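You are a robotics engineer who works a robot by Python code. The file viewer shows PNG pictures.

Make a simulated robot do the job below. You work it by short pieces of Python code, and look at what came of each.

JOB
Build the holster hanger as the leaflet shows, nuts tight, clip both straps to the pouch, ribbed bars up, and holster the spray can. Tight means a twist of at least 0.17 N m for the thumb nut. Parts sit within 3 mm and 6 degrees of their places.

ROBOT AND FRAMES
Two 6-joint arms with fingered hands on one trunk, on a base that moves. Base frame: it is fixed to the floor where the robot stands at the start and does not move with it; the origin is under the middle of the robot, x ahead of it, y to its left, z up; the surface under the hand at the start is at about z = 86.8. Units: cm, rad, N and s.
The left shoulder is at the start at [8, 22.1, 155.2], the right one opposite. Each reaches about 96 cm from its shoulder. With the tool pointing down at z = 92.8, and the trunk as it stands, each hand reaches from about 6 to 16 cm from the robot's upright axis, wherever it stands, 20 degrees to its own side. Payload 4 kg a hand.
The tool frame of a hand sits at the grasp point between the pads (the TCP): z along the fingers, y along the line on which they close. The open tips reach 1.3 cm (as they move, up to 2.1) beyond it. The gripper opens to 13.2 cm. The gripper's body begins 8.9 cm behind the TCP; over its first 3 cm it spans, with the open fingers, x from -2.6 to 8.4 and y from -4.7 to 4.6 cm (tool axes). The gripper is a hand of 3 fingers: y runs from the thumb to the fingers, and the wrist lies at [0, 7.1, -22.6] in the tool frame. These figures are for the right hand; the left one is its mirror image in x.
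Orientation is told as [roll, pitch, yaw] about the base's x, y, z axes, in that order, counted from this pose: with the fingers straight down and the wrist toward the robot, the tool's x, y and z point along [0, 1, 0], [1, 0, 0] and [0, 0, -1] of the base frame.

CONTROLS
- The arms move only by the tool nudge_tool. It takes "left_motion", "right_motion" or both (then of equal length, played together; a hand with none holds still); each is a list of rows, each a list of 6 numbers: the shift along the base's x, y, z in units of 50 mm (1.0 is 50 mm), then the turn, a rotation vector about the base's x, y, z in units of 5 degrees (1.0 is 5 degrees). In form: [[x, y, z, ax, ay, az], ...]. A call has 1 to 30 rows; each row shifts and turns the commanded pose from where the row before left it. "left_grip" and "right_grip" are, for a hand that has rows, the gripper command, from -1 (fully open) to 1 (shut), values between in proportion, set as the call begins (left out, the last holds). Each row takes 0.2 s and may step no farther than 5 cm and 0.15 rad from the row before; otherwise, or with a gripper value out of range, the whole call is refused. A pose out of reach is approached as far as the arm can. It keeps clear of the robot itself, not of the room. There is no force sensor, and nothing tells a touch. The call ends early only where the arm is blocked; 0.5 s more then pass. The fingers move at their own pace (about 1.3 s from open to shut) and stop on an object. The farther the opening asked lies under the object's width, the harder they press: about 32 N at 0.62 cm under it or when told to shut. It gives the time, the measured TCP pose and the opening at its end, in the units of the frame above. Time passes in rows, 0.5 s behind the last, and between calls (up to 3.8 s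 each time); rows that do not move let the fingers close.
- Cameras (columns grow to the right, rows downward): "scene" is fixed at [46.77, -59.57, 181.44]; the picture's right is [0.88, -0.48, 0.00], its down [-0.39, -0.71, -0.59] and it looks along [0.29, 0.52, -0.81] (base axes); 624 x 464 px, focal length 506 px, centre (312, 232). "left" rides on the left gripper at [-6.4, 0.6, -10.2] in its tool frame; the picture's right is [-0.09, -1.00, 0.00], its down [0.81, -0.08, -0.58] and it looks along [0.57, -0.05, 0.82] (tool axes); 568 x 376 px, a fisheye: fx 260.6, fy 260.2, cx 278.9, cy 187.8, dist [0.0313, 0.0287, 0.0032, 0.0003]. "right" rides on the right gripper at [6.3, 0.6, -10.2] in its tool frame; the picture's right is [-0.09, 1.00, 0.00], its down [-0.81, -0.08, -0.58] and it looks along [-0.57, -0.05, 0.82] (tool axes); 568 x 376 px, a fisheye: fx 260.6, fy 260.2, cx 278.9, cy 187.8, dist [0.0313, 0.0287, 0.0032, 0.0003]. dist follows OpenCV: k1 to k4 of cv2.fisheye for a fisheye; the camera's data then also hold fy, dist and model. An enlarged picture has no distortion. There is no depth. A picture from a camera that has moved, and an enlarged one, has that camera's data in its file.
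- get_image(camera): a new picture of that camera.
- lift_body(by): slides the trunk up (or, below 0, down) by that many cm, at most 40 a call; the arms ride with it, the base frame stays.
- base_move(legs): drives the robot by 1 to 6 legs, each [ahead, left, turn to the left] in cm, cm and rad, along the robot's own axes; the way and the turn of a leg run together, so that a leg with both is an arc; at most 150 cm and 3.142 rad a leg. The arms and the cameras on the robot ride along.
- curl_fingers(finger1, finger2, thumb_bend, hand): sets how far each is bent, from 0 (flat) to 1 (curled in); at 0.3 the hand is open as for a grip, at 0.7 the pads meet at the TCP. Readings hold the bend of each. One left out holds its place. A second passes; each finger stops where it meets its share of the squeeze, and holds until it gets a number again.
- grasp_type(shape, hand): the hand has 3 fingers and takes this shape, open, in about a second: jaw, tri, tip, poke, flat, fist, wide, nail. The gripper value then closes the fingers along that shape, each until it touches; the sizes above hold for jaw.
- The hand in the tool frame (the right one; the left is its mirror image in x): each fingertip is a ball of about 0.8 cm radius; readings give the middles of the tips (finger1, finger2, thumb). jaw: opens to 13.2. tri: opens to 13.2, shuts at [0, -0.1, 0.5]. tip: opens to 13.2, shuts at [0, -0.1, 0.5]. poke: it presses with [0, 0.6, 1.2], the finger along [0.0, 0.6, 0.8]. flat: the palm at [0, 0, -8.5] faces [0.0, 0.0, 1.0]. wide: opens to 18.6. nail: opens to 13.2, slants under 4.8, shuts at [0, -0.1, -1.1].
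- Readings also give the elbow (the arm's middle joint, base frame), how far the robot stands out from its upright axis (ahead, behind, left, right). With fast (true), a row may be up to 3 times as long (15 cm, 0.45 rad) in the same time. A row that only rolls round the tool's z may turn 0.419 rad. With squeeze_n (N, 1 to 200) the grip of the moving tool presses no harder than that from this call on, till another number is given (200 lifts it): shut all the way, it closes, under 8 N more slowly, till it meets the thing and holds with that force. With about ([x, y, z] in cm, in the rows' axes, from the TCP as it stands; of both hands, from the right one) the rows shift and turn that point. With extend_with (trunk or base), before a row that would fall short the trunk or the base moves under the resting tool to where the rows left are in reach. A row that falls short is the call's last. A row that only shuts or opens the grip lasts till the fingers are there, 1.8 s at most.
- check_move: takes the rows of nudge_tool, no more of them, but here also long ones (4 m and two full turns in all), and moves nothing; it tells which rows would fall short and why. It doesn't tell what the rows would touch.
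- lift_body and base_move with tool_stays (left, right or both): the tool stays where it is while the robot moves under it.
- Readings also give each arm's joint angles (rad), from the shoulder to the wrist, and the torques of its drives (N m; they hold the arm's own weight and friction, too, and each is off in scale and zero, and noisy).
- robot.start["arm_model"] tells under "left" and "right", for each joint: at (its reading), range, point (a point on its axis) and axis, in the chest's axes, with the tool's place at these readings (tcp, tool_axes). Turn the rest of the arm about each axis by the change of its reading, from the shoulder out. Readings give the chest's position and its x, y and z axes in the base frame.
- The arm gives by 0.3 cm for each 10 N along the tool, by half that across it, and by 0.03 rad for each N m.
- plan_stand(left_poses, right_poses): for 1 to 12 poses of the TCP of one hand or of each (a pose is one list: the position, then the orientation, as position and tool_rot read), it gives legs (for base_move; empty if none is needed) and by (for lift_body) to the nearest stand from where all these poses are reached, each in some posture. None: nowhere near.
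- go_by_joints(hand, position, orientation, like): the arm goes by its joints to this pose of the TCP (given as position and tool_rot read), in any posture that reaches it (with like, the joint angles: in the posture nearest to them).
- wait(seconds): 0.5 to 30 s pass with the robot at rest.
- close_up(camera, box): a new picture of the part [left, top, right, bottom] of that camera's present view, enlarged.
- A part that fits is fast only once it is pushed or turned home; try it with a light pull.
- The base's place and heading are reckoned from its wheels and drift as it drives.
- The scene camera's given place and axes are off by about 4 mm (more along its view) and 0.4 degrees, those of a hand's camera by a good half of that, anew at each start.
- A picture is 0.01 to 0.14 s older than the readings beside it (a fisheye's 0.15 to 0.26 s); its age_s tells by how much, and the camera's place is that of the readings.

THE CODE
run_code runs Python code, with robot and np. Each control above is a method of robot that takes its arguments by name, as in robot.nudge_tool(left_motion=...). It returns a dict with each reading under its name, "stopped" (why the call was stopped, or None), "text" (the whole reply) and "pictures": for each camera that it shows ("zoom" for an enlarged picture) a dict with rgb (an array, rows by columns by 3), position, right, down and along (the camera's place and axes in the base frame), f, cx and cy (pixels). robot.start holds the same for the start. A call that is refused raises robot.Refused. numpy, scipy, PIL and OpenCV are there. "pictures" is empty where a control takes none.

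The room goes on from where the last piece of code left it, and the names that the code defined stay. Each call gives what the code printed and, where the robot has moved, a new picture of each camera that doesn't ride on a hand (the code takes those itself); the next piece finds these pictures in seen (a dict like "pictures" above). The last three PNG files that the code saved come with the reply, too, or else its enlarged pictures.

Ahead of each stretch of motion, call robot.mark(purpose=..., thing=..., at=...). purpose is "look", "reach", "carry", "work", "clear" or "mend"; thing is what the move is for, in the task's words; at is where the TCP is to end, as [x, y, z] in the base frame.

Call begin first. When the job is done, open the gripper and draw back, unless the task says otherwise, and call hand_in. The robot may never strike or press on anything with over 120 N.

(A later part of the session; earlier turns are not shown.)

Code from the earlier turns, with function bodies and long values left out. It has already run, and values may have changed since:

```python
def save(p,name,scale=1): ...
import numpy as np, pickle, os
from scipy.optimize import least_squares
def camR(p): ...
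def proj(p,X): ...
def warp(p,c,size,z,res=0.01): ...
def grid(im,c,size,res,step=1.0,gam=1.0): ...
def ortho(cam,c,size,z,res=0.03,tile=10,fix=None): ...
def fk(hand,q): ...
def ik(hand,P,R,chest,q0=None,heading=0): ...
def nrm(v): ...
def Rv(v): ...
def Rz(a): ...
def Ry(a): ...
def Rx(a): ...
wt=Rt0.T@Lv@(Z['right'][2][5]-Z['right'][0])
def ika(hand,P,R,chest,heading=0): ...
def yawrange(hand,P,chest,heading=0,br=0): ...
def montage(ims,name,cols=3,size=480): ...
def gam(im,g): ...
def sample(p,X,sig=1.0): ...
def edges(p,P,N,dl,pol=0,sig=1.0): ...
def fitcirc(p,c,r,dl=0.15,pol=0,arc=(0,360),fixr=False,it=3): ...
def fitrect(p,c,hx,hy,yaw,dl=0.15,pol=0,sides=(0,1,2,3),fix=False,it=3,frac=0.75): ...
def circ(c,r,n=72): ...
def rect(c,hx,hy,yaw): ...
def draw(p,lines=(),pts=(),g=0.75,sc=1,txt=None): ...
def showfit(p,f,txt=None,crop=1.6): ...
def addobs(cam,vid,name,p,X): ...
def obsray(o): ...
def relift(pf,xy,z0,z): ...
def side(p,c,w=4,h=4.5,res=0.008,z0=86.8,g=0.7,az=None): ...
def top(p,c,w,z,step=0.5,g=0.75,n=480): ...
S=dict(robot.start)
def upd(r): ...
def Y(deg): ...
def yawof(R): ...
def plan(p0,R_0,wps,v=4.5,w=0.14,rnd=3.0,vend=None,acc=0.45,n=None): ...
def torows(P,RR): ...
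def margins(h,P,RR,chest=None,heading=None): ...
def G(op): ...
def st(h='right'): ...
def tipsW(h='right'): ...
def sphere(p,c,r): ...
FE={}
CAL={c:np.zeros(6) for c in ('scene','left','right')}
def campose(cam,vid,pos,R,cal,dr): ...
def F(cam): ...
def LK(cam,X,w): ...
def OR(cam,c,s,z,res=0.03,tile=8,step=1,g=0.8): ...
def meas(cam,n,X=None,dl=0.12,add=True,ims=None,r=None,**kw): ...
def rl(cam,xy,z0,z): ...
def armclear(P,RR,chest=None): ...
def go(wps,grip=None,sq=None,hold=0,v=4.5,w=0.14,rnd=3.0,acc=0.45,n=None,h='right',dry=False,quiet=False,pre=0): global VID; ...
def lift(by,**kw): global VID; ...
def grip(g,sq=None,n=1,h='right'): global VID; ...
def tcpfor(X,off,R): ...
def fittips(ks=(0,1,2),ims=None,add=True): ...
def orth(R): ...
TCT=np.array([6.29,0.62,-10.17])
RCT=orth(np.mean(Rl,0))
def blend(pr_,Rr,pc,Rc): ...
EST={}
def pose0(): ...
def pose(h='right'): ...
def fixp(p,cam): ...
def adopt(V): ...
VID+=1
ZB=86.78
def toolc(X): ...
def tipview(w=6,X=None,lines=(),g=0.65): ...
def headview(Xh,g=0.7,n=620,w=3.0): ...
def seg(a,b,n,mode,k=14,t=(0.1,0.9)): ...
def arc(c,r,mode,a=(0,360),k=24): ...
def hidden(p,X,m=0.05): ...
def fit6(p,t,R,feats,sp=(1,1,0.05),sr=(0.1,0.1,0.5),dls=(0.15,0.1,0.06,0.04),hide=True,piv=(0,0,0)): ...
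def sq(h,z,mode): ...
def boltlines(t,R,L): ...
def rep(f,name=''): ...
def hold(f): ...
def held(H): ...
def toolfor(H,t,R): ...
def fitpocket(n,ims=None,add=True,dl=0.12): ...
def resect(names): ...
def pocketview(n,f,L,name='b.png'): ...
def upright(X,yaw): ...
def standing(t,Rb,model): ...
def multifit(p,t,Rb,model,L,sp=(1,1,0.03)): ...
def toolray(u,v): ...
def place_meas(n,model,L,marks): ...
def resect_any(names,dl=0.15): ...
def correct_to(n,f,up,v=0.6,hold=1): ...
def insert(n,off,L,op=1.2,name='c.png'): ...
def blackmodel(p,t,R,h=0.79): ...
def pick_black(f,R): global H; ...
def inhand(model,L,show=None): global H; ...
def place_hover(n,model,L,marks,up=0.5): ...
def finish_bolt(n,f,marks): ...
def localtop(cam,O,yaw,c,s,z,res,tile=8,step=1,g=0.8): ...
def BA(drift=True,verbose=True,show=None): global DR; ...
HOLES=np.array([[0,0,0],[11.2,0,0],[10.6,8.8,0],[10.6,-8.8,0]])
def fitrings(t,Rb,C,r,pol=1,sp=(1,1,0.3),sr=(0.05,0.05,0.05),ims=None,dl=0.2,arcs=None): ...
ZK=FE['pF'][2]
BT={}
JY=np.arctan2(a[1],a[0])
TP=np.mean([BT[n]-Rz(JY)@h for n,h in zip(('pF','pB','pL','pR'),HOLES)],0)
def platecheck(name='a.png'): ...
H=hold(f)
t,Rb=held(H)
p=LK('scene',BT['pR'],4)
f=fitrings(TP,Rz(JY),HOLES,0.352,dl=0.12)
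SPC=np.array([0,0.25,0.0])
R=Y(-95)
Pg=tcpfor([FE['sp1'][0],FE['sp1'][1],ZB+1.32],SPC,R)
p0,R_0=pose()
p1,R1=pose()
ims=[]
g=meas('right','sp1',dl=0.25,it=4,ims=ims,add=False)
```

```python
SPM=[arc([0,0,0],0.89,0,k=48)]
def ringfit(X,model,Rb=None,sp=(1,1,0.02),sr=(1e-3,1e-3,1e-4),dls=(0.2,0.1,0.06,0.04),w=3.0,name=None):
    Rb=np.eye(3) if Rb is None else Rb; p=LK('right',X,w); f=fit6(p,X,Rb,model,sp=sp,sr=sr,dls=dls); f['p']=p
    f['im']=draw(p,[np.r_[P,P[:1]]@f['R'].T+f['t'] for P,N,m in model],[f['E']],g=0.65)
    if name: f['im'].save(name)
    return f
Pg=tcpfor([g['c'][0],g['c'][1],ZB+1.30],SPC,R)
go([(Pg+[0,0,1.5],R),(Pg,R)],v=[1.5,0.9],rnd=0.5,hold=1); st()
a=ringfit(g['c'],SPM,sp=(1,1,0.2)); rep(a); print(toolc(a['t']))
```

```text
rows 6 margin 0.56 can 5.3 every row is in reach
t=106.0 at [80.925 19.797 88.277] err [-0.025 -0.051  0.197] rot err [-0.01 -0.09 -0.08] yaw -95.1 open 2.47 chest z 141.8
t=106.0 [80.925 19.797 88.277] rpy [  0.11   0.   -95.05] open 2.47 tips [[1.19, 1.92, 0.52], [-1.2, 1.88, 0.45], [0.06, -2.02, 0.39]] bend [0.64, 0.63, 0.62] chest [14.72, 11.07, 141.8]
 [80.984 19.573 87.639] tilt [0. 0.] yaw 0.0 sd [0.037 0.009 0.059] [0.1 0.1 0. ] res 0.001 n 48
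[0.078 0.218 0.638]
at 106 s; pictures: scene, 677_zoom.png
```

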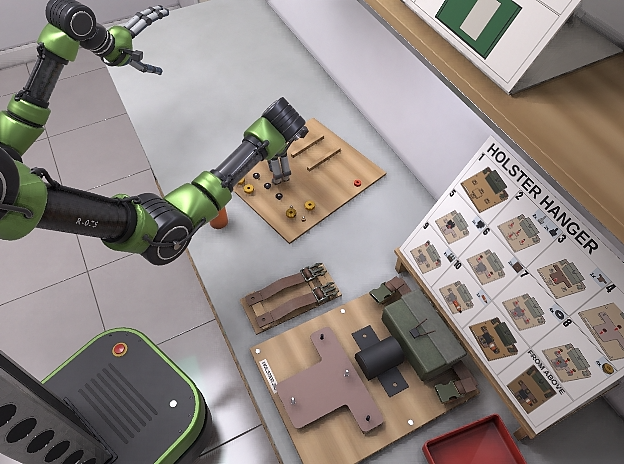

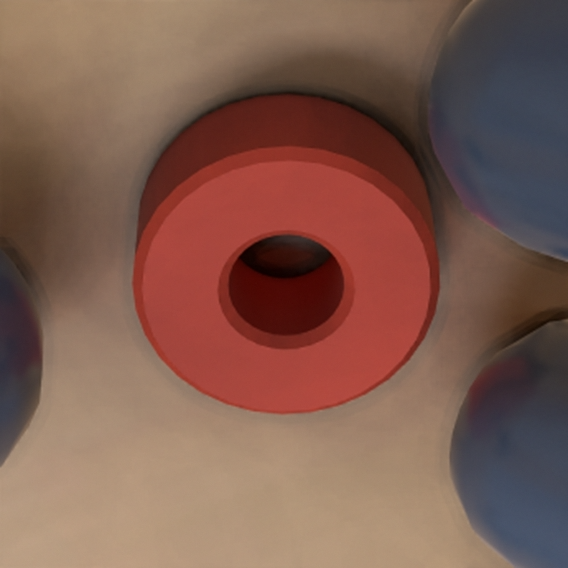

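```python
print(S['right_joint torques']); p0,R_0=pose()
go([(p0+[0.04,0,-0.17],R_0)],n=1,hold=1); print(S['right_joint torques'])
a=ringfit(a['t'],SPM,sp=(1,1,0.2)); rep(a); print(toolc(a['t']))
grip(1,sq=8); print(S['right_joint torques'])
b=ringfit(a['t'],SPM,sp=(1,1,0.2)); rep(b); print(toolc(b['t']))
robot.mark(purpose='carry',thing='spacer',at=[57.6,-32.6,90.1])
p0,R_0=pose(); go([(p0+[0,0,0.9],R_0)],v=0.7,hold=1); st()
c=ringfit(b['t']+[0,0,0.8],SPM,sp=(1,1,0.2)); rep(c); print(toolc(c['t']))
montage([a['im'],b['im'],c['im'],draw(LK('scene',c['t'],5))],'a.png',2,560)
```

```text
[0.67, 17.01, 0.02, 6.63, 0.22, 0.13, -0.23]
rows 2 margin 0.62 can 5.3 every row is in reach
t=106.6 at [80.912 19.926 88.208] err [-0.053  0.128  0.102] rot err [ 0.17 -0.11  0.02] yaw -95.1 open 2.32 chest z 141.67
[1.17, 14.14, -0.71, 4.99, -0.19, 0.55, -0.41]
 [80.973 19.669 87.66 ] tilt [0. 0.] yaw 0.0 sd [0.037 0.009 0.06 ] [0.1 0.1 0. ] res 0.002 n 48
[0.081 0.252 0.548]
t=107.5 [81.023 20.096 88.434] rpy [  0.17   0.52 -94.82] open 0.71 tips [[1.26, 1.14, 0.53], [-1.2, 1.1, 0.54], [-0.07, -1.59, 0.52]] bend [0.68, 0.68, 0.67] chest [14.51, 11.28, 141.67]
[3.12, 12.49, -0.14, 4.3, -0.88, -0.75, -0.24]
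 [80.997 19.982 87.666] tilt [-0. -0.] yaw 0.0 sd [0.062 0.023 0.105] [0.1 0.1 0. ] res 0.005 n 26
[-0.018  0.122  0.767]
rows 4 margin 0.6 can 5.4 every row is in reach
t=108.9 at [80.896 19.833 88.801] err [-0.127 -0.262 -0.533] rot err [-0.62  0.16 -0.12] yaw -95.0 open 0.51 chest z 141.6
t=108.9 [80.896 19.833 88.801] rpy [  0.06  -0.17 -94.94] open 0.51 tips [[1.23, 0.71, 0.37], [-1.15, 0.6, 0.42], [-0.03, -0.83, 0.2]] bend [0.71, 0.71, 0.69] chest [14.69, 11.13, 141.6]
 [81.236 19.941 88.571] tilt [-0.  0.] yaw -0.0 sd [0.077 0.027 0.169] [0.1 0.1 0. ] res 0.013 n 16
[ 0.329 -0.137  0.23 ]
at 109 s; pictures: scene, a.png
```

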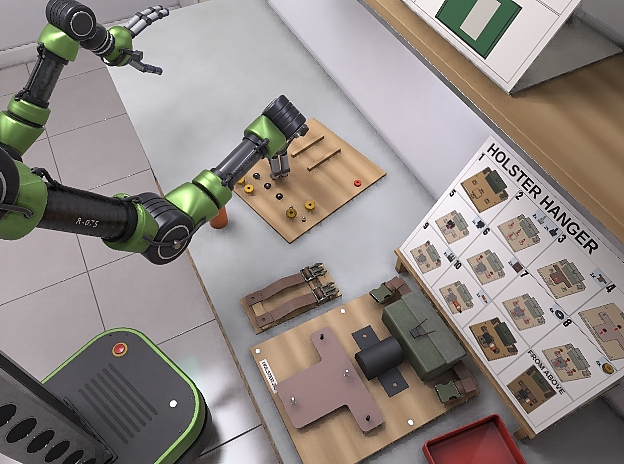

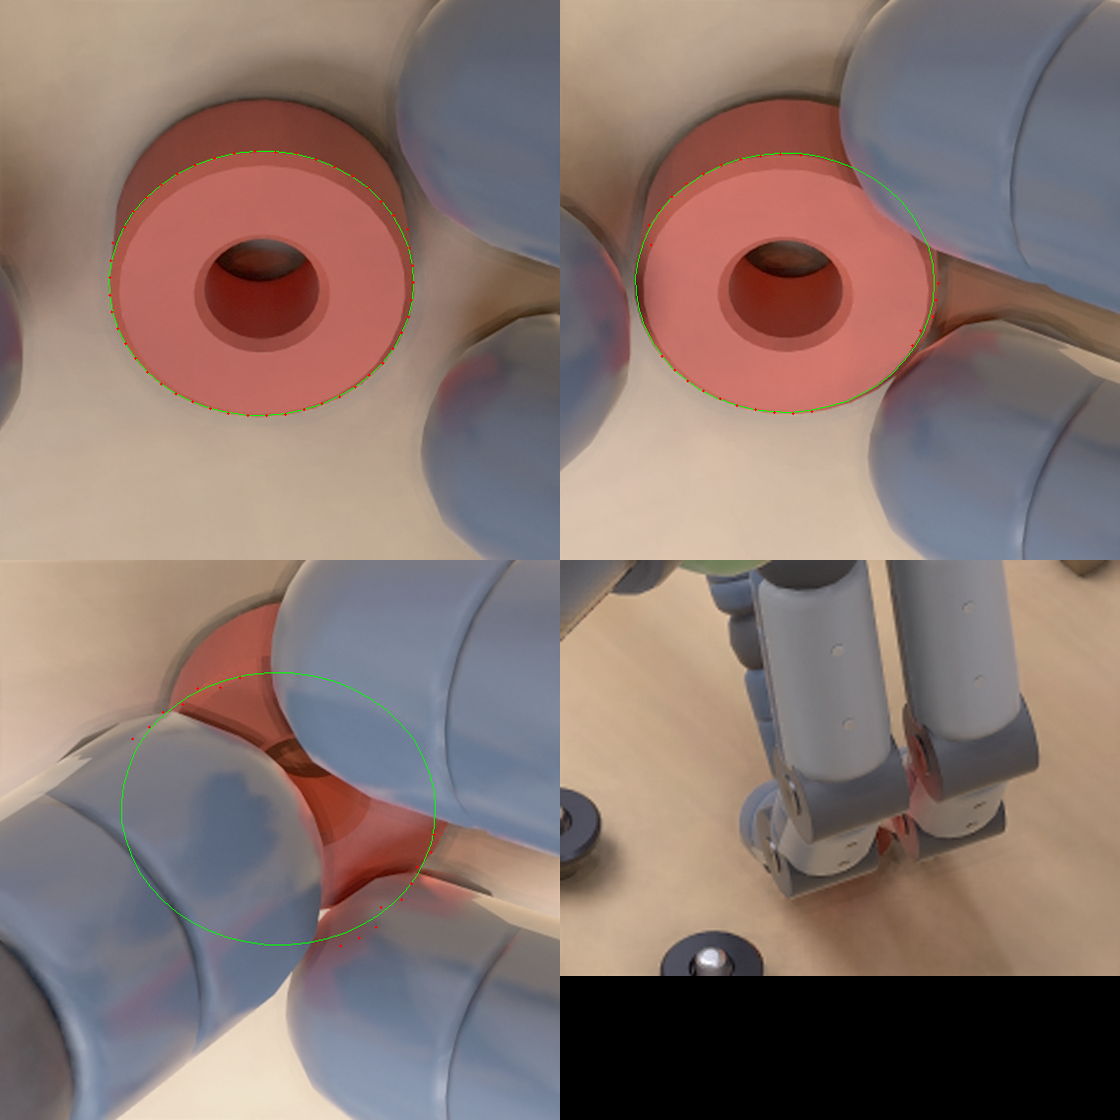

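```python
robot.mark(purpose='mend',thing='spacer',at=[81,19.8,91.5])
p0,R_0=pose(); go([(p0+[0,0,2.8],R_0)],grip=G(2.4),sq=200,pre=1,n=3)
upd(robot.grasp_type(shape='nail',hand='right')); VID+=1; st()
grip(G(2.8),n=2); upd(robot.wait(seconds=0.5)); st()
save(F('right'),'a.png',2)
T=tipsW(); ims=[]
p=LK('right',T.mean(0),9); ims.append(draw(p,[sphere(p,t,r_) for t,r_ in zip(T,(0.8,0.8,0.9))],g=0.6))
p=LK('scene',T.mean(0),9); ims.append(draw(p,[sphere(p,t,r_) for t,r_ in zip(T,(0.8,0.8,0.9))],g=0.6)); montage(ims,'b.png',2,700)
```

```text
rows 4 margin 0.54 can 5.5 every row is in reach
t=110.8 at [80.988 19.895 91.562] err [ 0.091  0.062 -0.039] rot err [-0.01  0.05 -0.04] yaw -95.0 open 2.41 chest z 141.6
t=111.7 [80.99  19.888 91.578] rpy [  0.06  -0.17 -94.94] open 13.13 tips [[1.21, 7.1, 0.58], [-1.16, 7.15, 0.56], [0.01, -7.37, 0.48]] bend [0.32, 0.31, 0.28] chest [14.69, 11.13, 141.6]
t=114.0 [80.99  19.888 91.573] rpy [  0.06  -0.17 -94.94] open 2.76 tips [[1.23, 2.18, -1.14], [-1.24, 2.06, -1.04], [0.0, -2.22, -1.31]] bend [0.67, 0.67, 0.48] chest [14.69, 11.13, 141.6]
t=114.5 [80.99  19.888 91.573] rpy [  0.06  -0.17 -94.94] open 2.76 tips [[1.19, 2.18, -1.02], [-1.19, 2.23, -1.08], [-0.03, -2.34, -1.15]] bend [0.67, 0.67, 0.48] chest [14.69, 11.13, 141.6]
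at 115 s; pictures: scene, a.png, b.png
```

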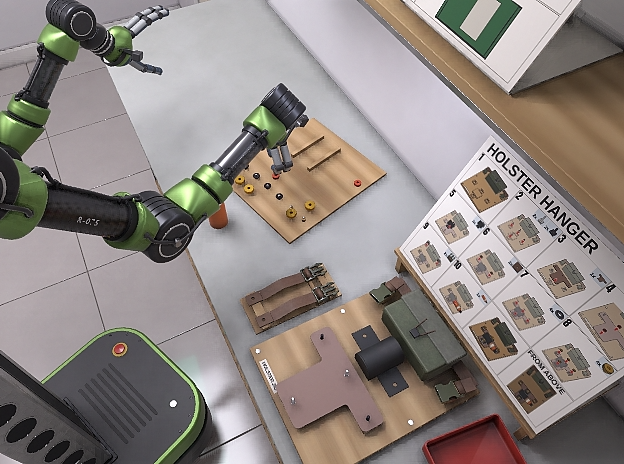

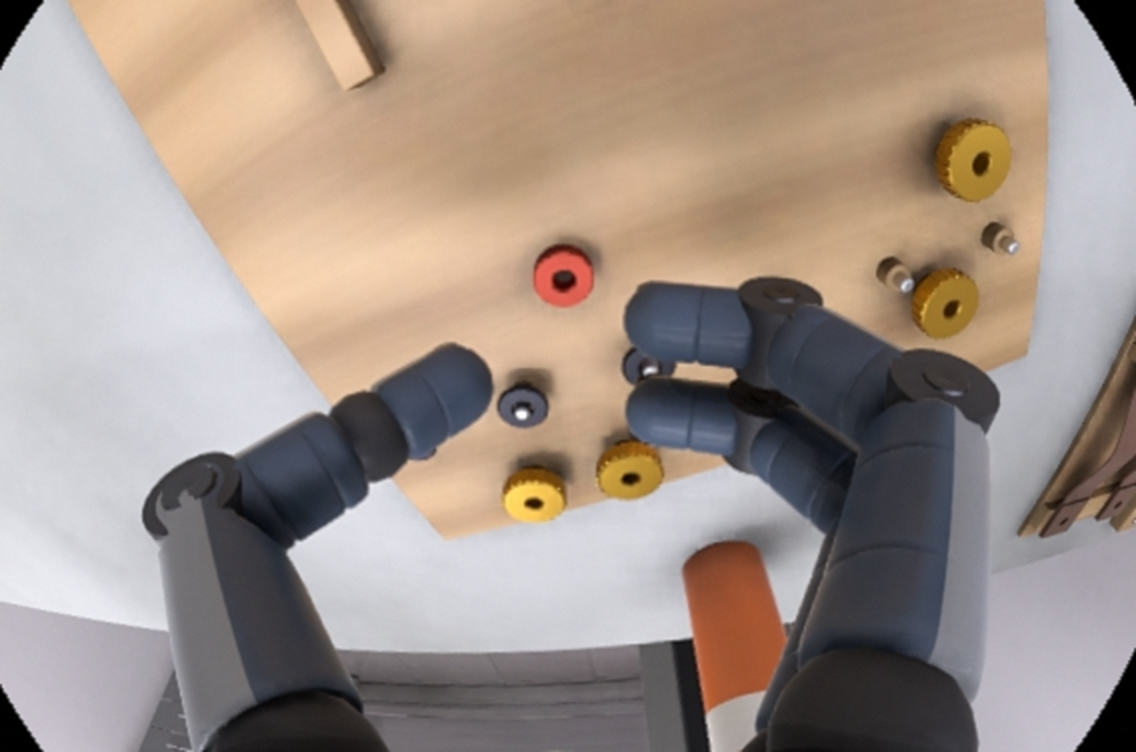

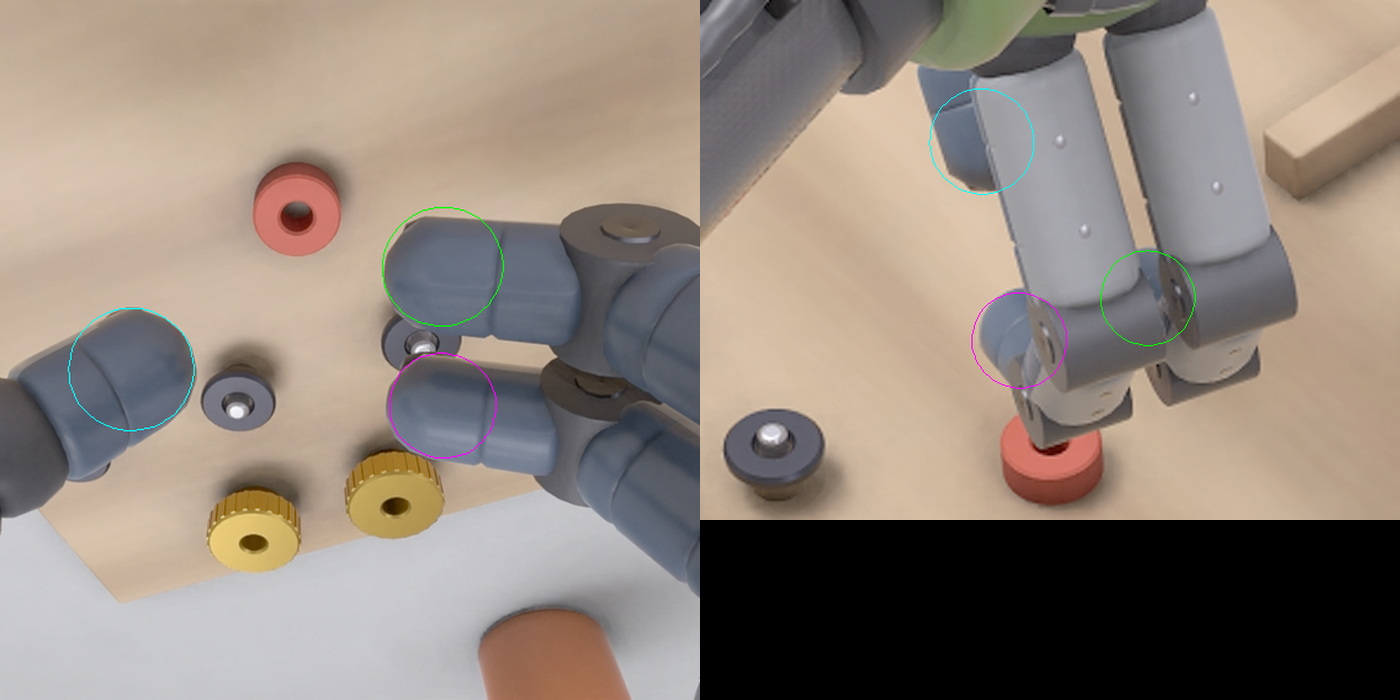

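```python
a=ringfit(np.array([80.95,19.75,87.6]),SPM,sp=(1,1,0.05),dls=(0.3,0.2,0.1,0.06,0.04)); rep(a); c=toolc(a['t']); print(c,S['right_joint torques'])
p0,R_0=pose(); d=R_0@(c-[0,0.15,-0.93])
robot.mark(purpose='reach',thing='spacer',at=(p0+d).round(1).tolist())
go([(p0+d+[0,0,1.5],R_0),(p0+d,R_0)],v=[1.8,0.8],rnd=0.5,hold=1); st(); print(S['right_joint torques'])
a=ringfit(a['t'],SPM,sp=(1,1,0.2)); rep(a); print(toolc(a['t']))
montage([tipview(7),draw(LK('scene',a['t']+[0,0,1],7))],'a.png',2,640)
```

```text
[80.827 19.802 87.626] tilt [0. 0.] yaw 0.0 sd [0.021 0.008 0.042] [0.1 0.1 0. ] res 0.004 n 48
[-0.152  0.09   3.947] [0.87, 16.98, -0.1, 6.2, 0.35, 0.26, -0.19]
rows 7 margin 0.54 can 4.5 every row is in reach
t=116.3 at [80.803 19.917 86.733] err [-0.036 -0.032  0.037] rot err [ 0.03 -0.05  0.07] yaw -94.9 open 2.76 chest z 141.6
t=116.3 [80.803 19.917 86.733] rpy [  0.06  -0.17 -94.94] open 2.76 tips [[1.19, 2.18, -1.02], [-1.19, 2.23, -1.08], [-0.03, -2.34, -1.15]] bend [0.67, 0.67, 0.48] chest [14.68, 11.13, 141.6]
[0.84, 17.33, -0.61, 6.86, 0.37, 0.35, -0.22]
 [80.908 19.75  87.632] tilt [-0. -0.] yaw 0.0 sd [0.036 0.009 0.05 ] [0.1 0.1 0. ] res 0.001 n 48
[ 0.119  0.159 -0.899]
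at 116 s; pictures: scene, a.png
```

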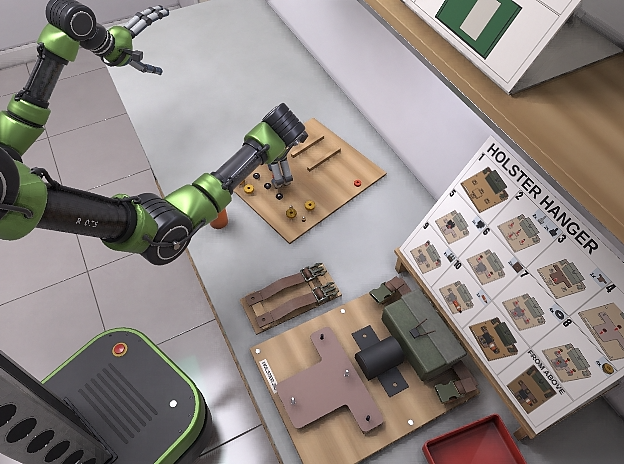

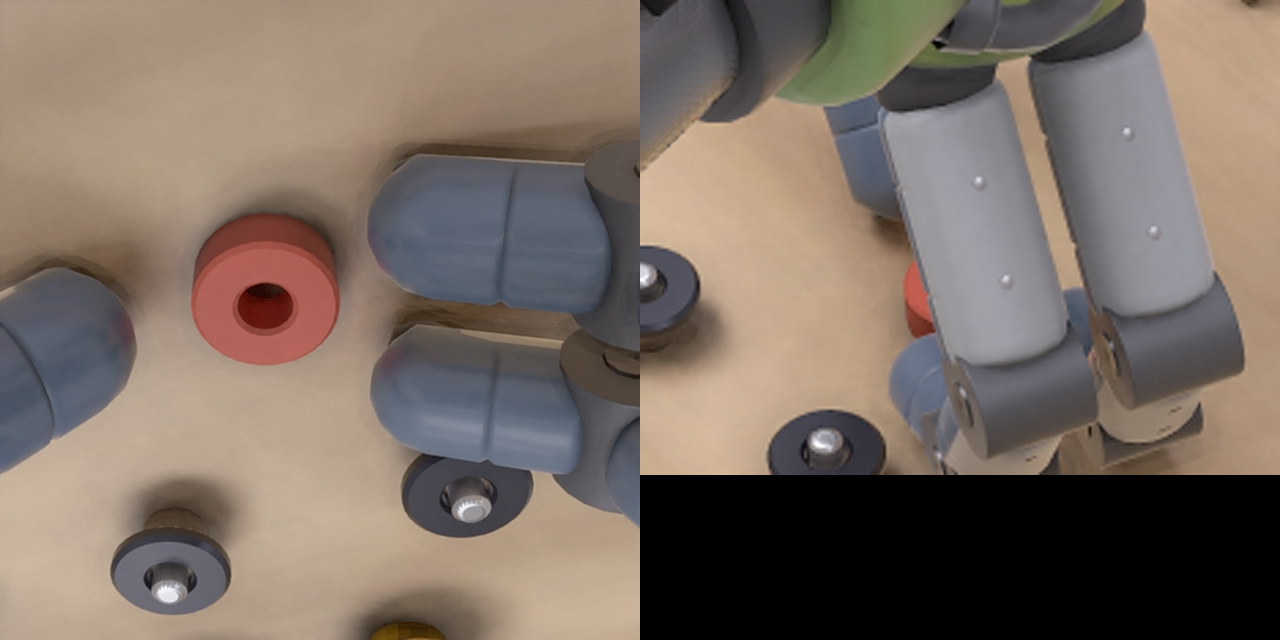

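```python
p0,R_0=pose(); go([(p0+[0.07,0,-0.1],R_0)],n=1); print(S['right_joint torques'])
grip(1,sq=5); print(S['right_joint torques']); upd(robot.wait(seconds=0.5)); VID+=1; st(); print(S['right_joint torques'])
b=ringfit(a['t'],SPM,sp=(1,1,0.2)); rep(b); print(toolc(b['t']))
montage([tipview(6),b['im']],'a.png',2,640)
```

```text
rows 1 margin 0.65 can 4.5 every row is in reach
t=116.8 at [80.952 19.921 86.716] err [0.079 0.004 0.083] rot err [-0.05  0.04 -0.02] yaw -95.0 open 2.76 chest z 141.6
[0.99, 17.17, -0.62, 6.1, 0.26, 0.48, -0.15]
t=118.2 [80.955 19.93  86.714] rpy [  0.06  -0.17 -94.94] open 0.88 tips [[1.26, 1.18, -1.05], [-1.17, 1.31, -1.11], [0.07, -1.3, -1.19]] bend [0.72, 0.72, 0.54] chest [14.69, 11.14, 141.6]
[0.46, 15.76, -0.12, 7.1, 0.19, -0.04, -0.21]
t=118.7 [80.944 19.918 86.709] rpy [  0.06  -0.17 -94.94] open 0.87 tips [[1.26, 1.18, -1.05], [-1.17, 1.31, -1.11], [0.07, -1.3, -1.19]] bend [0.73, 0.72, 0.54] chest [14.68, 11.13, 141.6]
[-0.02, 17.5, -0.97, 6.25, 0.2, 0.09, -0.09]
 [80.888 19.789 87.638] tilt [-0.  0.] yaw -0.0 sd [0.067 0.013 0.091] [0.1 0.1 0. ] res 0.005 n 23
[-0.045  0.136 -0.928]
at 119 s; pictures: scene, a.png
```

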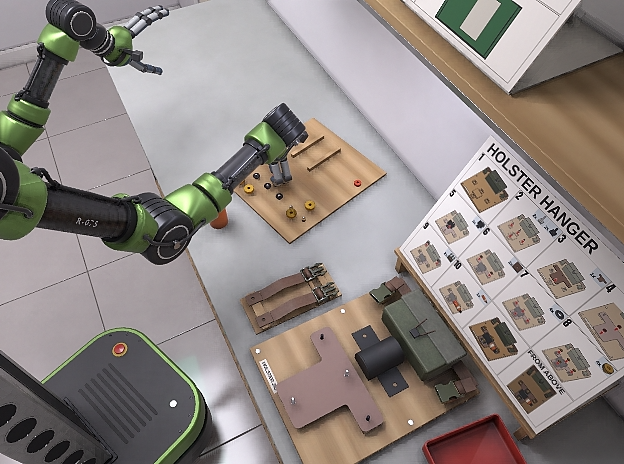

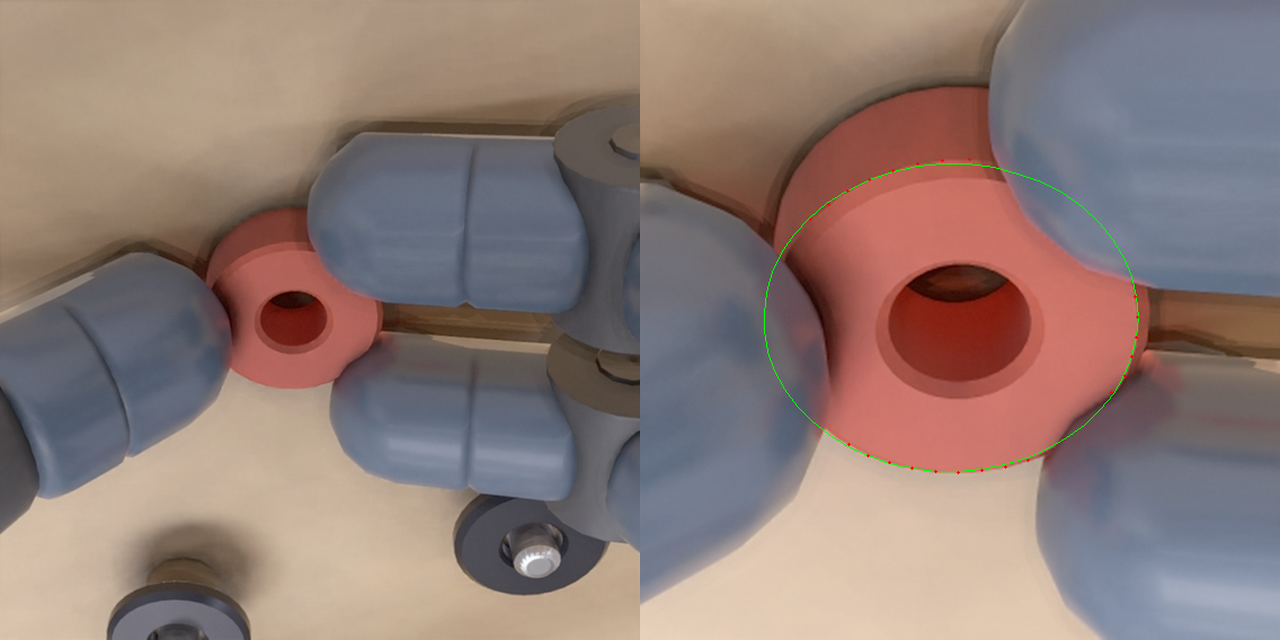

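```python
HOLEM=[arc([0,0,0.06],0.40,1,k=48)]
b=ringfit(b['t'],HOLEM+SPM,sp=(1,1,0.2),dls=(0.06,0.04)); rep(b); print(toolc(b['t']))
robot.mark(purpose='carry',thing='spacer',at=[57.6,-32.6,88.6])
p0,R_0=pose(); go([(p0+[0,0,0.9],R_0)],n=2,hold=2); st()
c=ringfit(b['t']+(pose()[0]-p0),HOLEM+SPM,sp=(1,1,0.2),dls=(0.1,0.06,0.04)); rep(c); print(toolc(c['t']))
montage([tipview(6),c['im']],'a.png',2,640)
```

```text
[80.805 19.775 87.54 ] tilt [-0.  0.] yaw -0.0 sd [0.062 0.013 0.087] [0.1 0.1 0. ] res 0.008 n 69
[-0.126  0.157 -0.83 ]
rows 4 margin 0.63 can 4.5 every row is in reach
t=119.6 at [80.897 19.785 87.601] err [-0.047 -0.133 -0.008] rot err [ 0.01  0.01 -0.01] yaw -95.0 open 0.83 chest z 141.6
t=119.6 [80.897 19.785 87.601] rpy [  0.06  -0.17 -94.94] open 0.83 tips [[1.26, 1.18, -1.05], [-1.17, 1.31, -1.11], [0.07, -1.3, -1.19]] bend [0.73, 0.72, 0.54] chest [14.68, 11.13, 141.6]
 [80.814 19.615 88.479] tilt [0. 0.] yaw 0.0 sd [0.072 0.015 0.099] [0.1 0.1 0. ] res 0.005 n 68
[-0.068  0.179 -0.877]
at 120 s; pictures: scene, a.png
```

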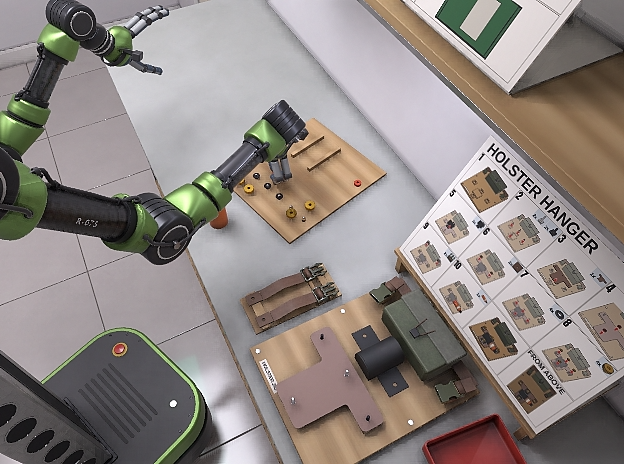

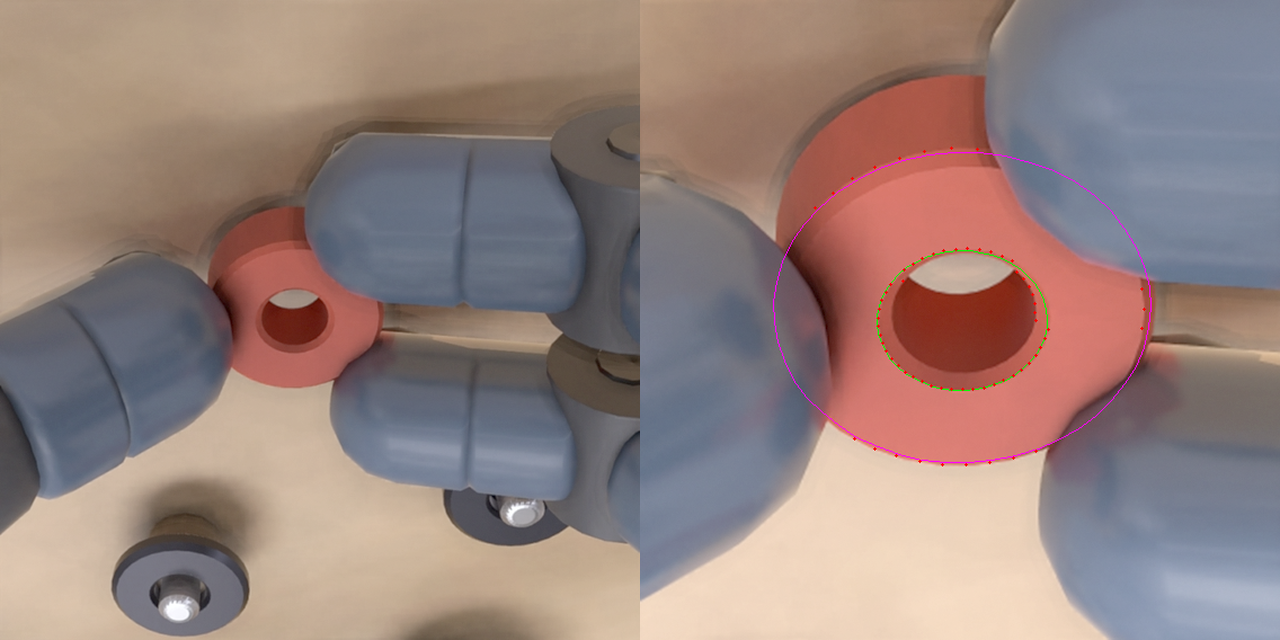

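```python
def scenetips(names=('pF','pB','pL','pR'),ims=None):
    for n in names:
        p=LK('scene',BT[n],3); g=fit6(p,BT[n],np.eye(3),[arc([0,0,0],0.199,-1,k=36)],sp=(0.2,0.2,1e-3),sr=(1e-4,1e-4,1e-4),dls=(0.12,0.06,0.04),hide=False)
        print(n,g['t']-BT[n],'res %.3f'%g['res'])
        if g['res']<0.008: BT[n]=g['t']
        if ims is not None: ims.append(draw(p,[circ(g['t'],0.199)],[g['E']],sc=2).crop([474,314,774,614]))
ims=[]; scenetips(ims=ims); montage(ims,'c.png',4,300)
def jigsect(tips=(),screws=('s1','s2','s3','s4'),dl=0.2,ims=None,extra=()):
    """the hand's pose from bolt tips and jig screws in this view"""
    q=fixp(F('right'),'right')
    for rnd_ in range(2):
        rs=[]
        for n,X,r,pol in [(n,BT[n],0.199,0) for n in tips]+[(n,FE[n],0.455,0) for n in screws]+list(extra):
            q=fixp(F('right'),'right'); u,v=proj(q,X)[0]
            if not(8<u<560 and 8<v<368) or np.hypot(u-279,v-188)>315 or hidden(q,np.array([X]),0.25)[0]: continue
            p=LK('right',X,2.6); g=fit6(p,X,np.eye(3),[arc([0,0,0],r,pol,k=40)],sp=(1,1,1e-3),sr=(1e-4,1e-4,1e-4),dls=((dl,0.1,0.06,0.04) if r>0.3 else (min(dl,0.12),0.06,0.04)) if rnd_==0 else (0.06,0.04),hide=False)
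            if rnd_==1:
                print('  ',n,(g['t']-X)[:2],'res %.3f'%g['res'])
                if ims is not None: ims.append(draw(p,[circ(g['t'],r)],[g['E']],txt=n))
            if g['res']<0.009: rs.append((X,nrm((g['t']-p['position'])@camR(p))))
        if not rs: print('no marks'); return
        a,Ra=pose0()[0]; c=CAL['right']
        def T(x): return a+x[:3],Rv(x[3:])@Ra
        def f(x):
            t,R=T(x); pos=t+R@(TCT+RCT@c[:3]); Rc=R@RCT@Rv(c[3:])
            return np.r_[np.concatenate([np.cross(X-pos,Rc@d)/0.02 for X,d in rs]),x[:3]/0.08,x[3:]/0.002]
        s=least_squares(f,np.zeros(6),loss='cauchy',f_scale=2); EST[S['time_s']][1]=T(s.x)
    print('jigsect',s.x[:3],np.degrees(s.x[3:]).round(2),'res',np.round(np.linalg.norm(s.fun[:-6].reshape(-1,3),axis=1)*0.02,3))
HS=np.array([-0.03,0.18,-0.93])   # the spacer's rim in the tool frame
R=Y(-160); Pt=tcpfor(BT['pF']+[0,0,0.74+0.45],HS,R)
p0,R_0=pose(); go([(p0+[0,0,4],R_0),(Pt+[0,0,2.5],R),(Pt,R)],v=[2.5,4.5,1.5],rnd=[2,1.5],hold=1); st()
ims=[]; jigsect(('pB','pL','pR'),ims=ims); p0,R_0=pose()
c=ringfit(p0+R_0@HS,HOLEM+SPM,sp=(1,1,0.03),dls=(0.1,0.06,0.04)); rep(c); print(toolc(c['t']),'off',c['t']-BT['pF'])
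def boltview(n,extra=[],w=4.5,zb=None):
    X=BT[n]; zb=ZK+0.3 if zb is None else zb; p=LK('right',X+[0,0,-0.3],w); return draw(p,[circ(X,0.2),circ([X[0],X[1],zb],0.29),np.array([X,[X[0],X[1],zb]])]+extra,g=0.65)
montage([boltview('pF',[circ(c['t'],0.89)]),c['im']]+ims,'a.png',3,480); save(F('right'),'b.png',2)
```

```text
pF [ 0.033 -0.032 -0.   ] res 0.002
pB [0.008 0.015 0.   ] res 0.002
pL [0.029 0.005 0.   ] res 0.003
pR [0.032 0.025 0.   ] res 0.004
rows 19 margin 0.28 can 5.0 every row is in reach
t=124.0 at [ 57.896 -32.551  90.993] err [ 0.1    0.025 -0.085] rot err [0.28 0.01 0.43] yaw -159.6 open 0.82 chest z 141.5
t=124.0 [ 57.896 -32.551  90.993] rpy [  -0.23    0.11 -159.51] open 0.82 tips [[1.26, 1.18, -1.05], [-1.17, 1.31, -1.11], [0.07, -1.3, -1.19]] bend [0.73, 0.72, 0.54] chest [14.5, 10.95, 141.5]
   pB [ 0.006 -0.001] res 0.001
   pL [ 0.03  -0.043] res 0.009
   s1 [ 0.006 -0.01 ] res 0.005
   s2 [-0.006 -0.002] res 0.008
jigsect [-0.041 -0.007  0.045] [ 0.04  0.   -0.03] res [0.004 0.006 0.006]
 [ 57.673 -32.622  91.968] tilt [ 0. -0.] yaw -0.0 sd [0.009 0.022 0.029] [0.1 0.1 0. ] res 0.004 n 70
[-0.009  0.192 -0.931] off [ 0.056 -0.012  1.15 ]
at 124 s; pictures: scene, c.png, a.png, b.png
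```

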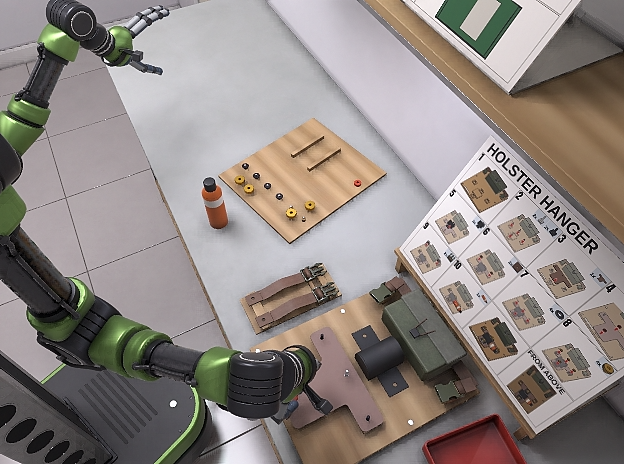

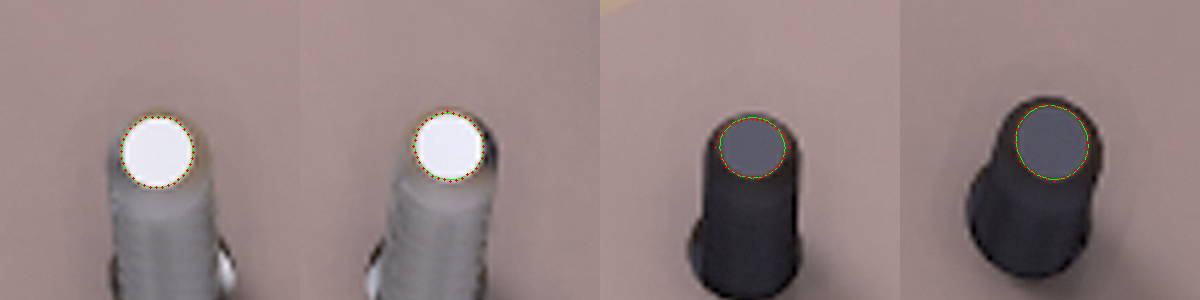

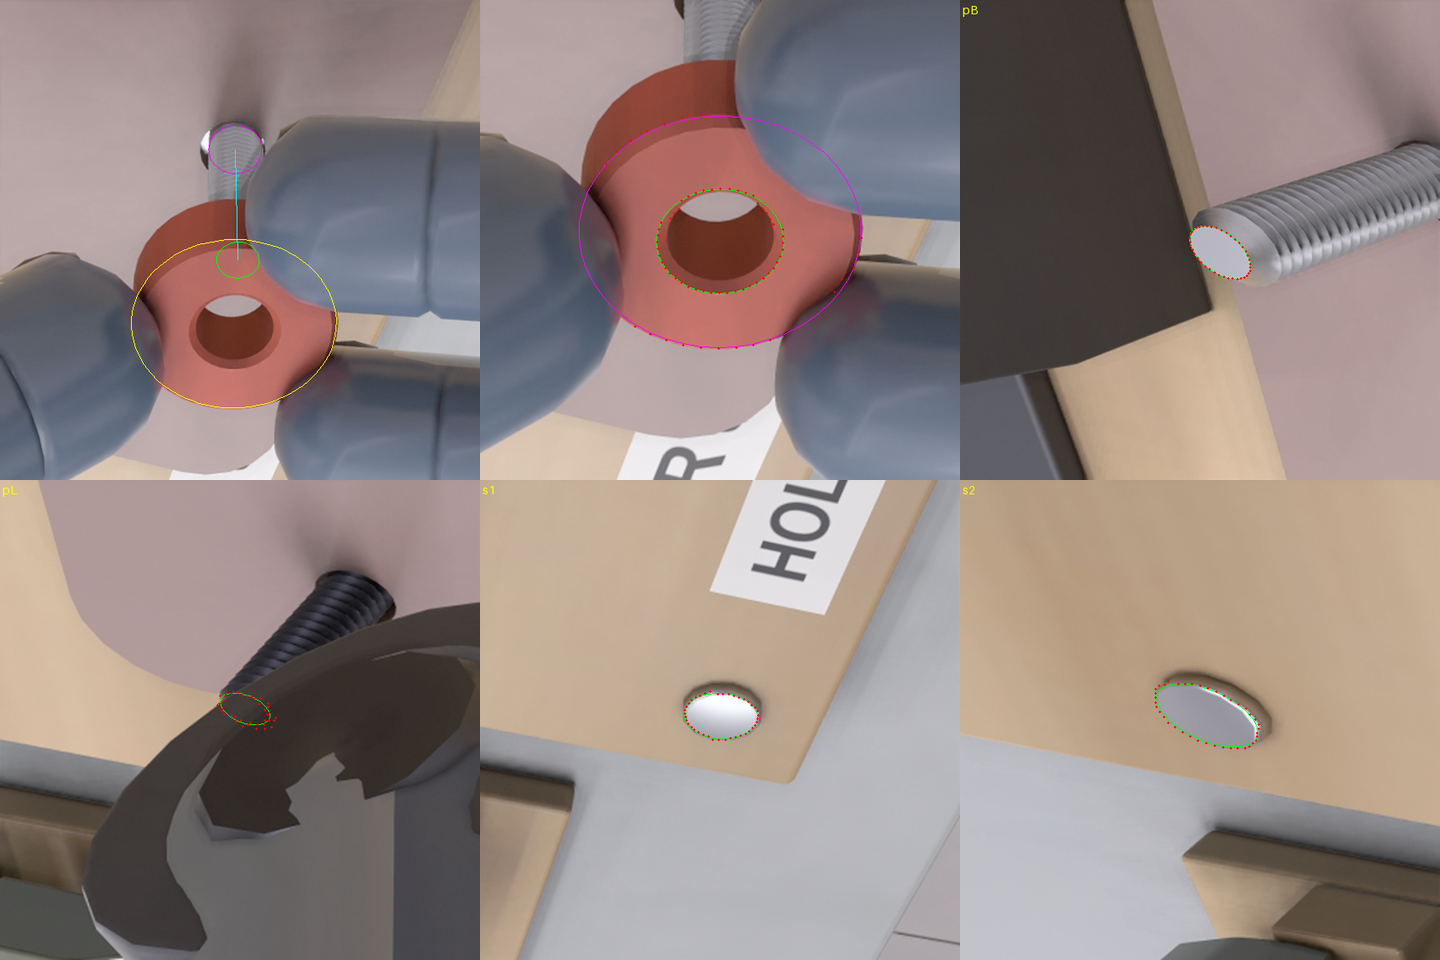

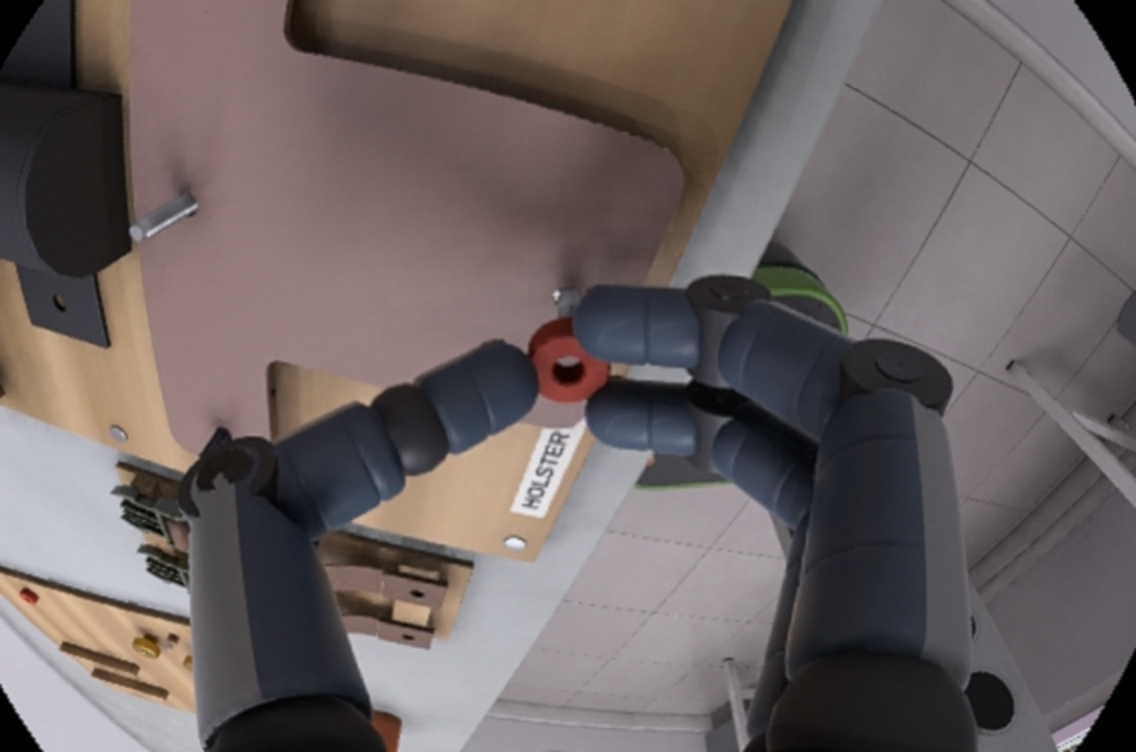

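```python
def slideon(n,c,zrim,model,op,name='a.png',through=0.1):
    off=c['t']-BT[n]; p0,R_0=pose(); h0=toolc(c['t']); a=p0-[off[0]*0.7,off[1]*0.7,0.25]; b=np.r_[a[:2],p0[2]-off[2]-through]
    go([(a,R_0),(b,R_0)],v=0.4,rnd=0.05)
    p1,R1=pose(); d=ringfit(p1+R1@h0,model,sp=(1,1,0.03),dls=(0.08,0.05,0.04)); print('in hand',toolc(d['t']),'was',h0,'res',d['res']); i1=tipview(5)
    if np.linalg.norm(toolc(d['t'])-h0)>0.2 or d['res']>0.015: montage([i1,d['im']],name,2,600); return False
    go([(p1+[0,0,zrim-d['t'][2]],R1)],v=0.6)
    robot.mark(purpose='clear',thing='bolt',at=(pose()[0]+[0,0,4]).round(1).tolist())
    grip(G(op),sq=200); montage([i1,tipview(5)],name,2,600); return True
print(slideon('pF',c,ZK+0.3+0.74+0.22,SPM,2.4))
```

```text
rows 5 margin 0.32 can 29.5 every row is in reach
t=125.6 at [ 57.748 -32.463  89.877] err [-0.067  0.086  0.09 ] rot err [-0.08 -0.05  0.05] yaw -159.6 open 0.76 chest z 141.5
in hand [ 0.017  0.135 -0.927] was [-0.009  0.192 -0.931] res 0.0073226861841948635
rows 4 margin 0.35 can 29.6 every row is in reach
t=126.7 at [ 57.692 -32.471  88.458] err [-0.056 -0.008 -0.114] rot err [ 0.01 -0.01 -0.02] yaw -159.6 open 0.76 chest z 141.5
t=127.9 [ 57.682 -32.451  88.438] rpy [  -0.23    0.11 -159.51] open 2.31 tips [[1.17, 1.96, -1.08], [-1.16, 1.93, -0.96], [0.08, -2.06, -1.14]] bend [0.68, 0.68, 0.48] chest [14.5, 10.97, 141.5]
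True
at 128 s; pictures: scene, a.png
```

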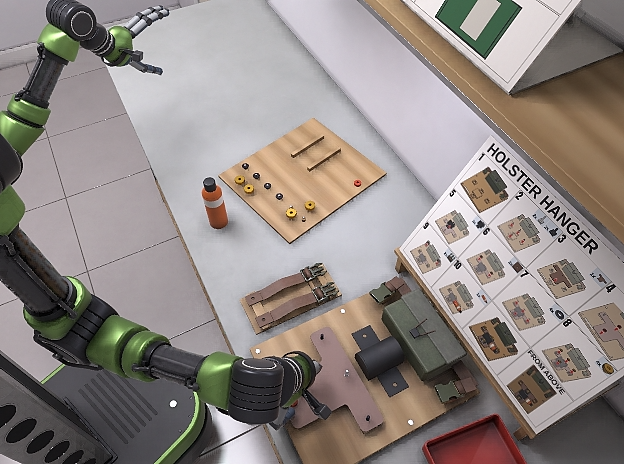

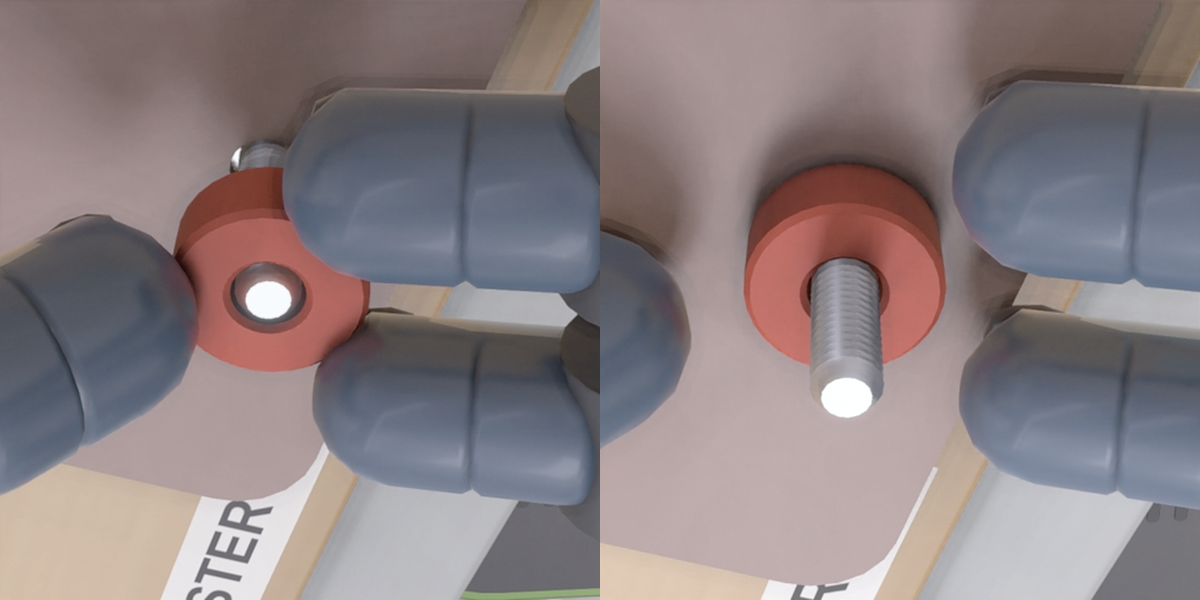

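```python
ch=np.array([14.8,11.1,141.5])
for y_ in (-135,-140,-145,-150):
    Pq=tcpfor(FE['sp2'],[0,0.17,-0.97],Y(y_)); print(y_,Pq,[np.round(o[1],2) for o in ika('right',Pq,Y(y_),ch,0.344)[:1]],np.linalg.norm(Pq+Y(y_)@wt-ch-Rz(0.344)@[7.41,-22.08,0]))
for y_ in (-115,-120,-125,-130): print(y_,[np.round(ika('right',[68.8,-33,z],Y(y_),ch,0.344)[0][1],2) for z in (88.4,91,93.5)])
R=Y(-146); Pg=tcpfor(FE['sp2'],[0,0.17,-0.97],R)
robot.mark(purpose='reach',thing='spacer',at=Pg.round(1).tolist())
p0,R_0=pose()
go([(p0+[0,0,5],R_0),(Pg+[0,0,6.5],R),(Pg+[0,0,1.6],R)],v=[3,4.8,2],hold=1,rnd=[2.5,3],dry=True)
```

```text
-135 [97.602  7.715 86.593] [] 71.84210376277291
-140 [97.612  7.704 86.593] [np.float64(0.42)] 71.54651952613054
-145 [97.621  7.692 86.593] [np.float64(0.47)] 71.29522250781355
-150 [97.629  7.68  86.593] [np.float64(0.37)] 71.09060380562858
-115 [np.float64(0.08), np.float64(0.02), np.float64(-0.03)]
-120 [np.float64(0.12), np.float64(0.07), np.float64(0.02)]
-125 [np.float64(0.17), np.float64(0.12), np.float64(0.07)]
-130 [np.float64(0.22), np.float64(0.17), np.float64(0.12)]
rows 18 margin 0.3 can 13.9 every row is in reach
at 128 s; pictures: scene
```

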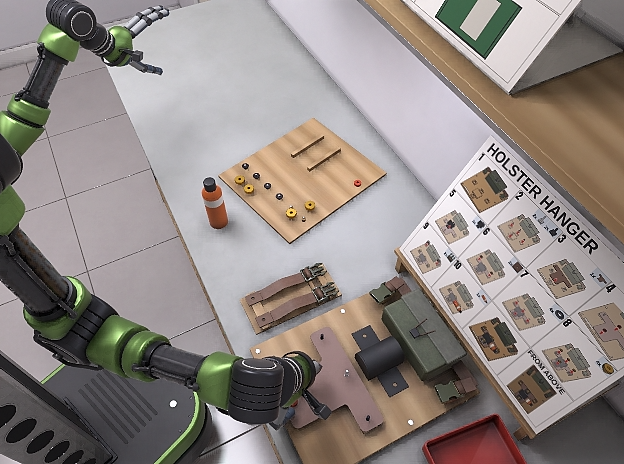

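```python
go([(p0+[0,0,5],R_0),(Pg+[0,0,6.5],R),(Pg+[0,0,1.6],R)],v=[3,4.8,2],hold=1,rnd=[2.5,3])
a=ringfit(FE['sp2'],SPM,sp=(1,1,0.1),dls=(0.3,0.2,0.1,0.06,0.04)); rep(a); c=toolc(a['t']); print(c,S['right_joint torques'])
assert a['res']<0.005
p0,R_0=pose(); d=R_0@(c-[0,0.17,-0.97]); go([(p0+d+[0,0,0.7],R_0),(p0+d,R_0)],v=0.7,rnd=0.3,hold=1); st(); print(S['right_joint torques'])
a=ringfit(a['t'],SPM,sp=(1,1,0.2)); rep(a); c=toolc(a['t']); print(c)
tipview(7).save('a.png')
```

```text
rows 18 margin 0.3 can 13.9 every row is in reach
t=132.0 at [97.745  7.697 88.279] err [0.121 0.007 0.086] rot err [ 0.02 -0.37 -0.29] yaw -146.3 open 2.33 chest z 141.74
 [97.392  7.511 87.659] tilt [0. 0.] yaw 0.0 sd [0.019 0.034 0.059] [0.1 0.1 0. ] res 0.003 n 42
[-0.044  0.4    0.618] [0.34, 22.0, -0.03, 7.77, 0.15, 0.6, -0.3]
rows 5 margin 0.44 can 14.7 every row is in reach
t=133.9 at [97.543  7.532 86.697] err [ 0.003 -0.075  0.008] rot err [ 0.01 -0.13  0.06] yaw -146.2 open 2.31 chest z 141.74
t=133.9 [97.543  7.532 86.697] rpy [   0.23    0.52 -146.16] open 2.31 tips [[1.17, 1.96, -1.08], [-1.16, 1.93, -0.96], [0.08, -2.06, -1.14]] bend [0.68, 0.68, 0.48] chest [14.7, 11.12, 141.74]
[0.46, 19.85, 0.17, 6.87, -0.06, 0.08, -0.18]
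 [97.436  7.404 87.743] tilt [ 0. -0.] yaw -0.0 sd [0.018 0.031 0.049] [0.1 0.1 0. ] res 0.001 n 48
[ 0.051  0.152 -1.046]
at 134 s; pictures: scene, a.png
```

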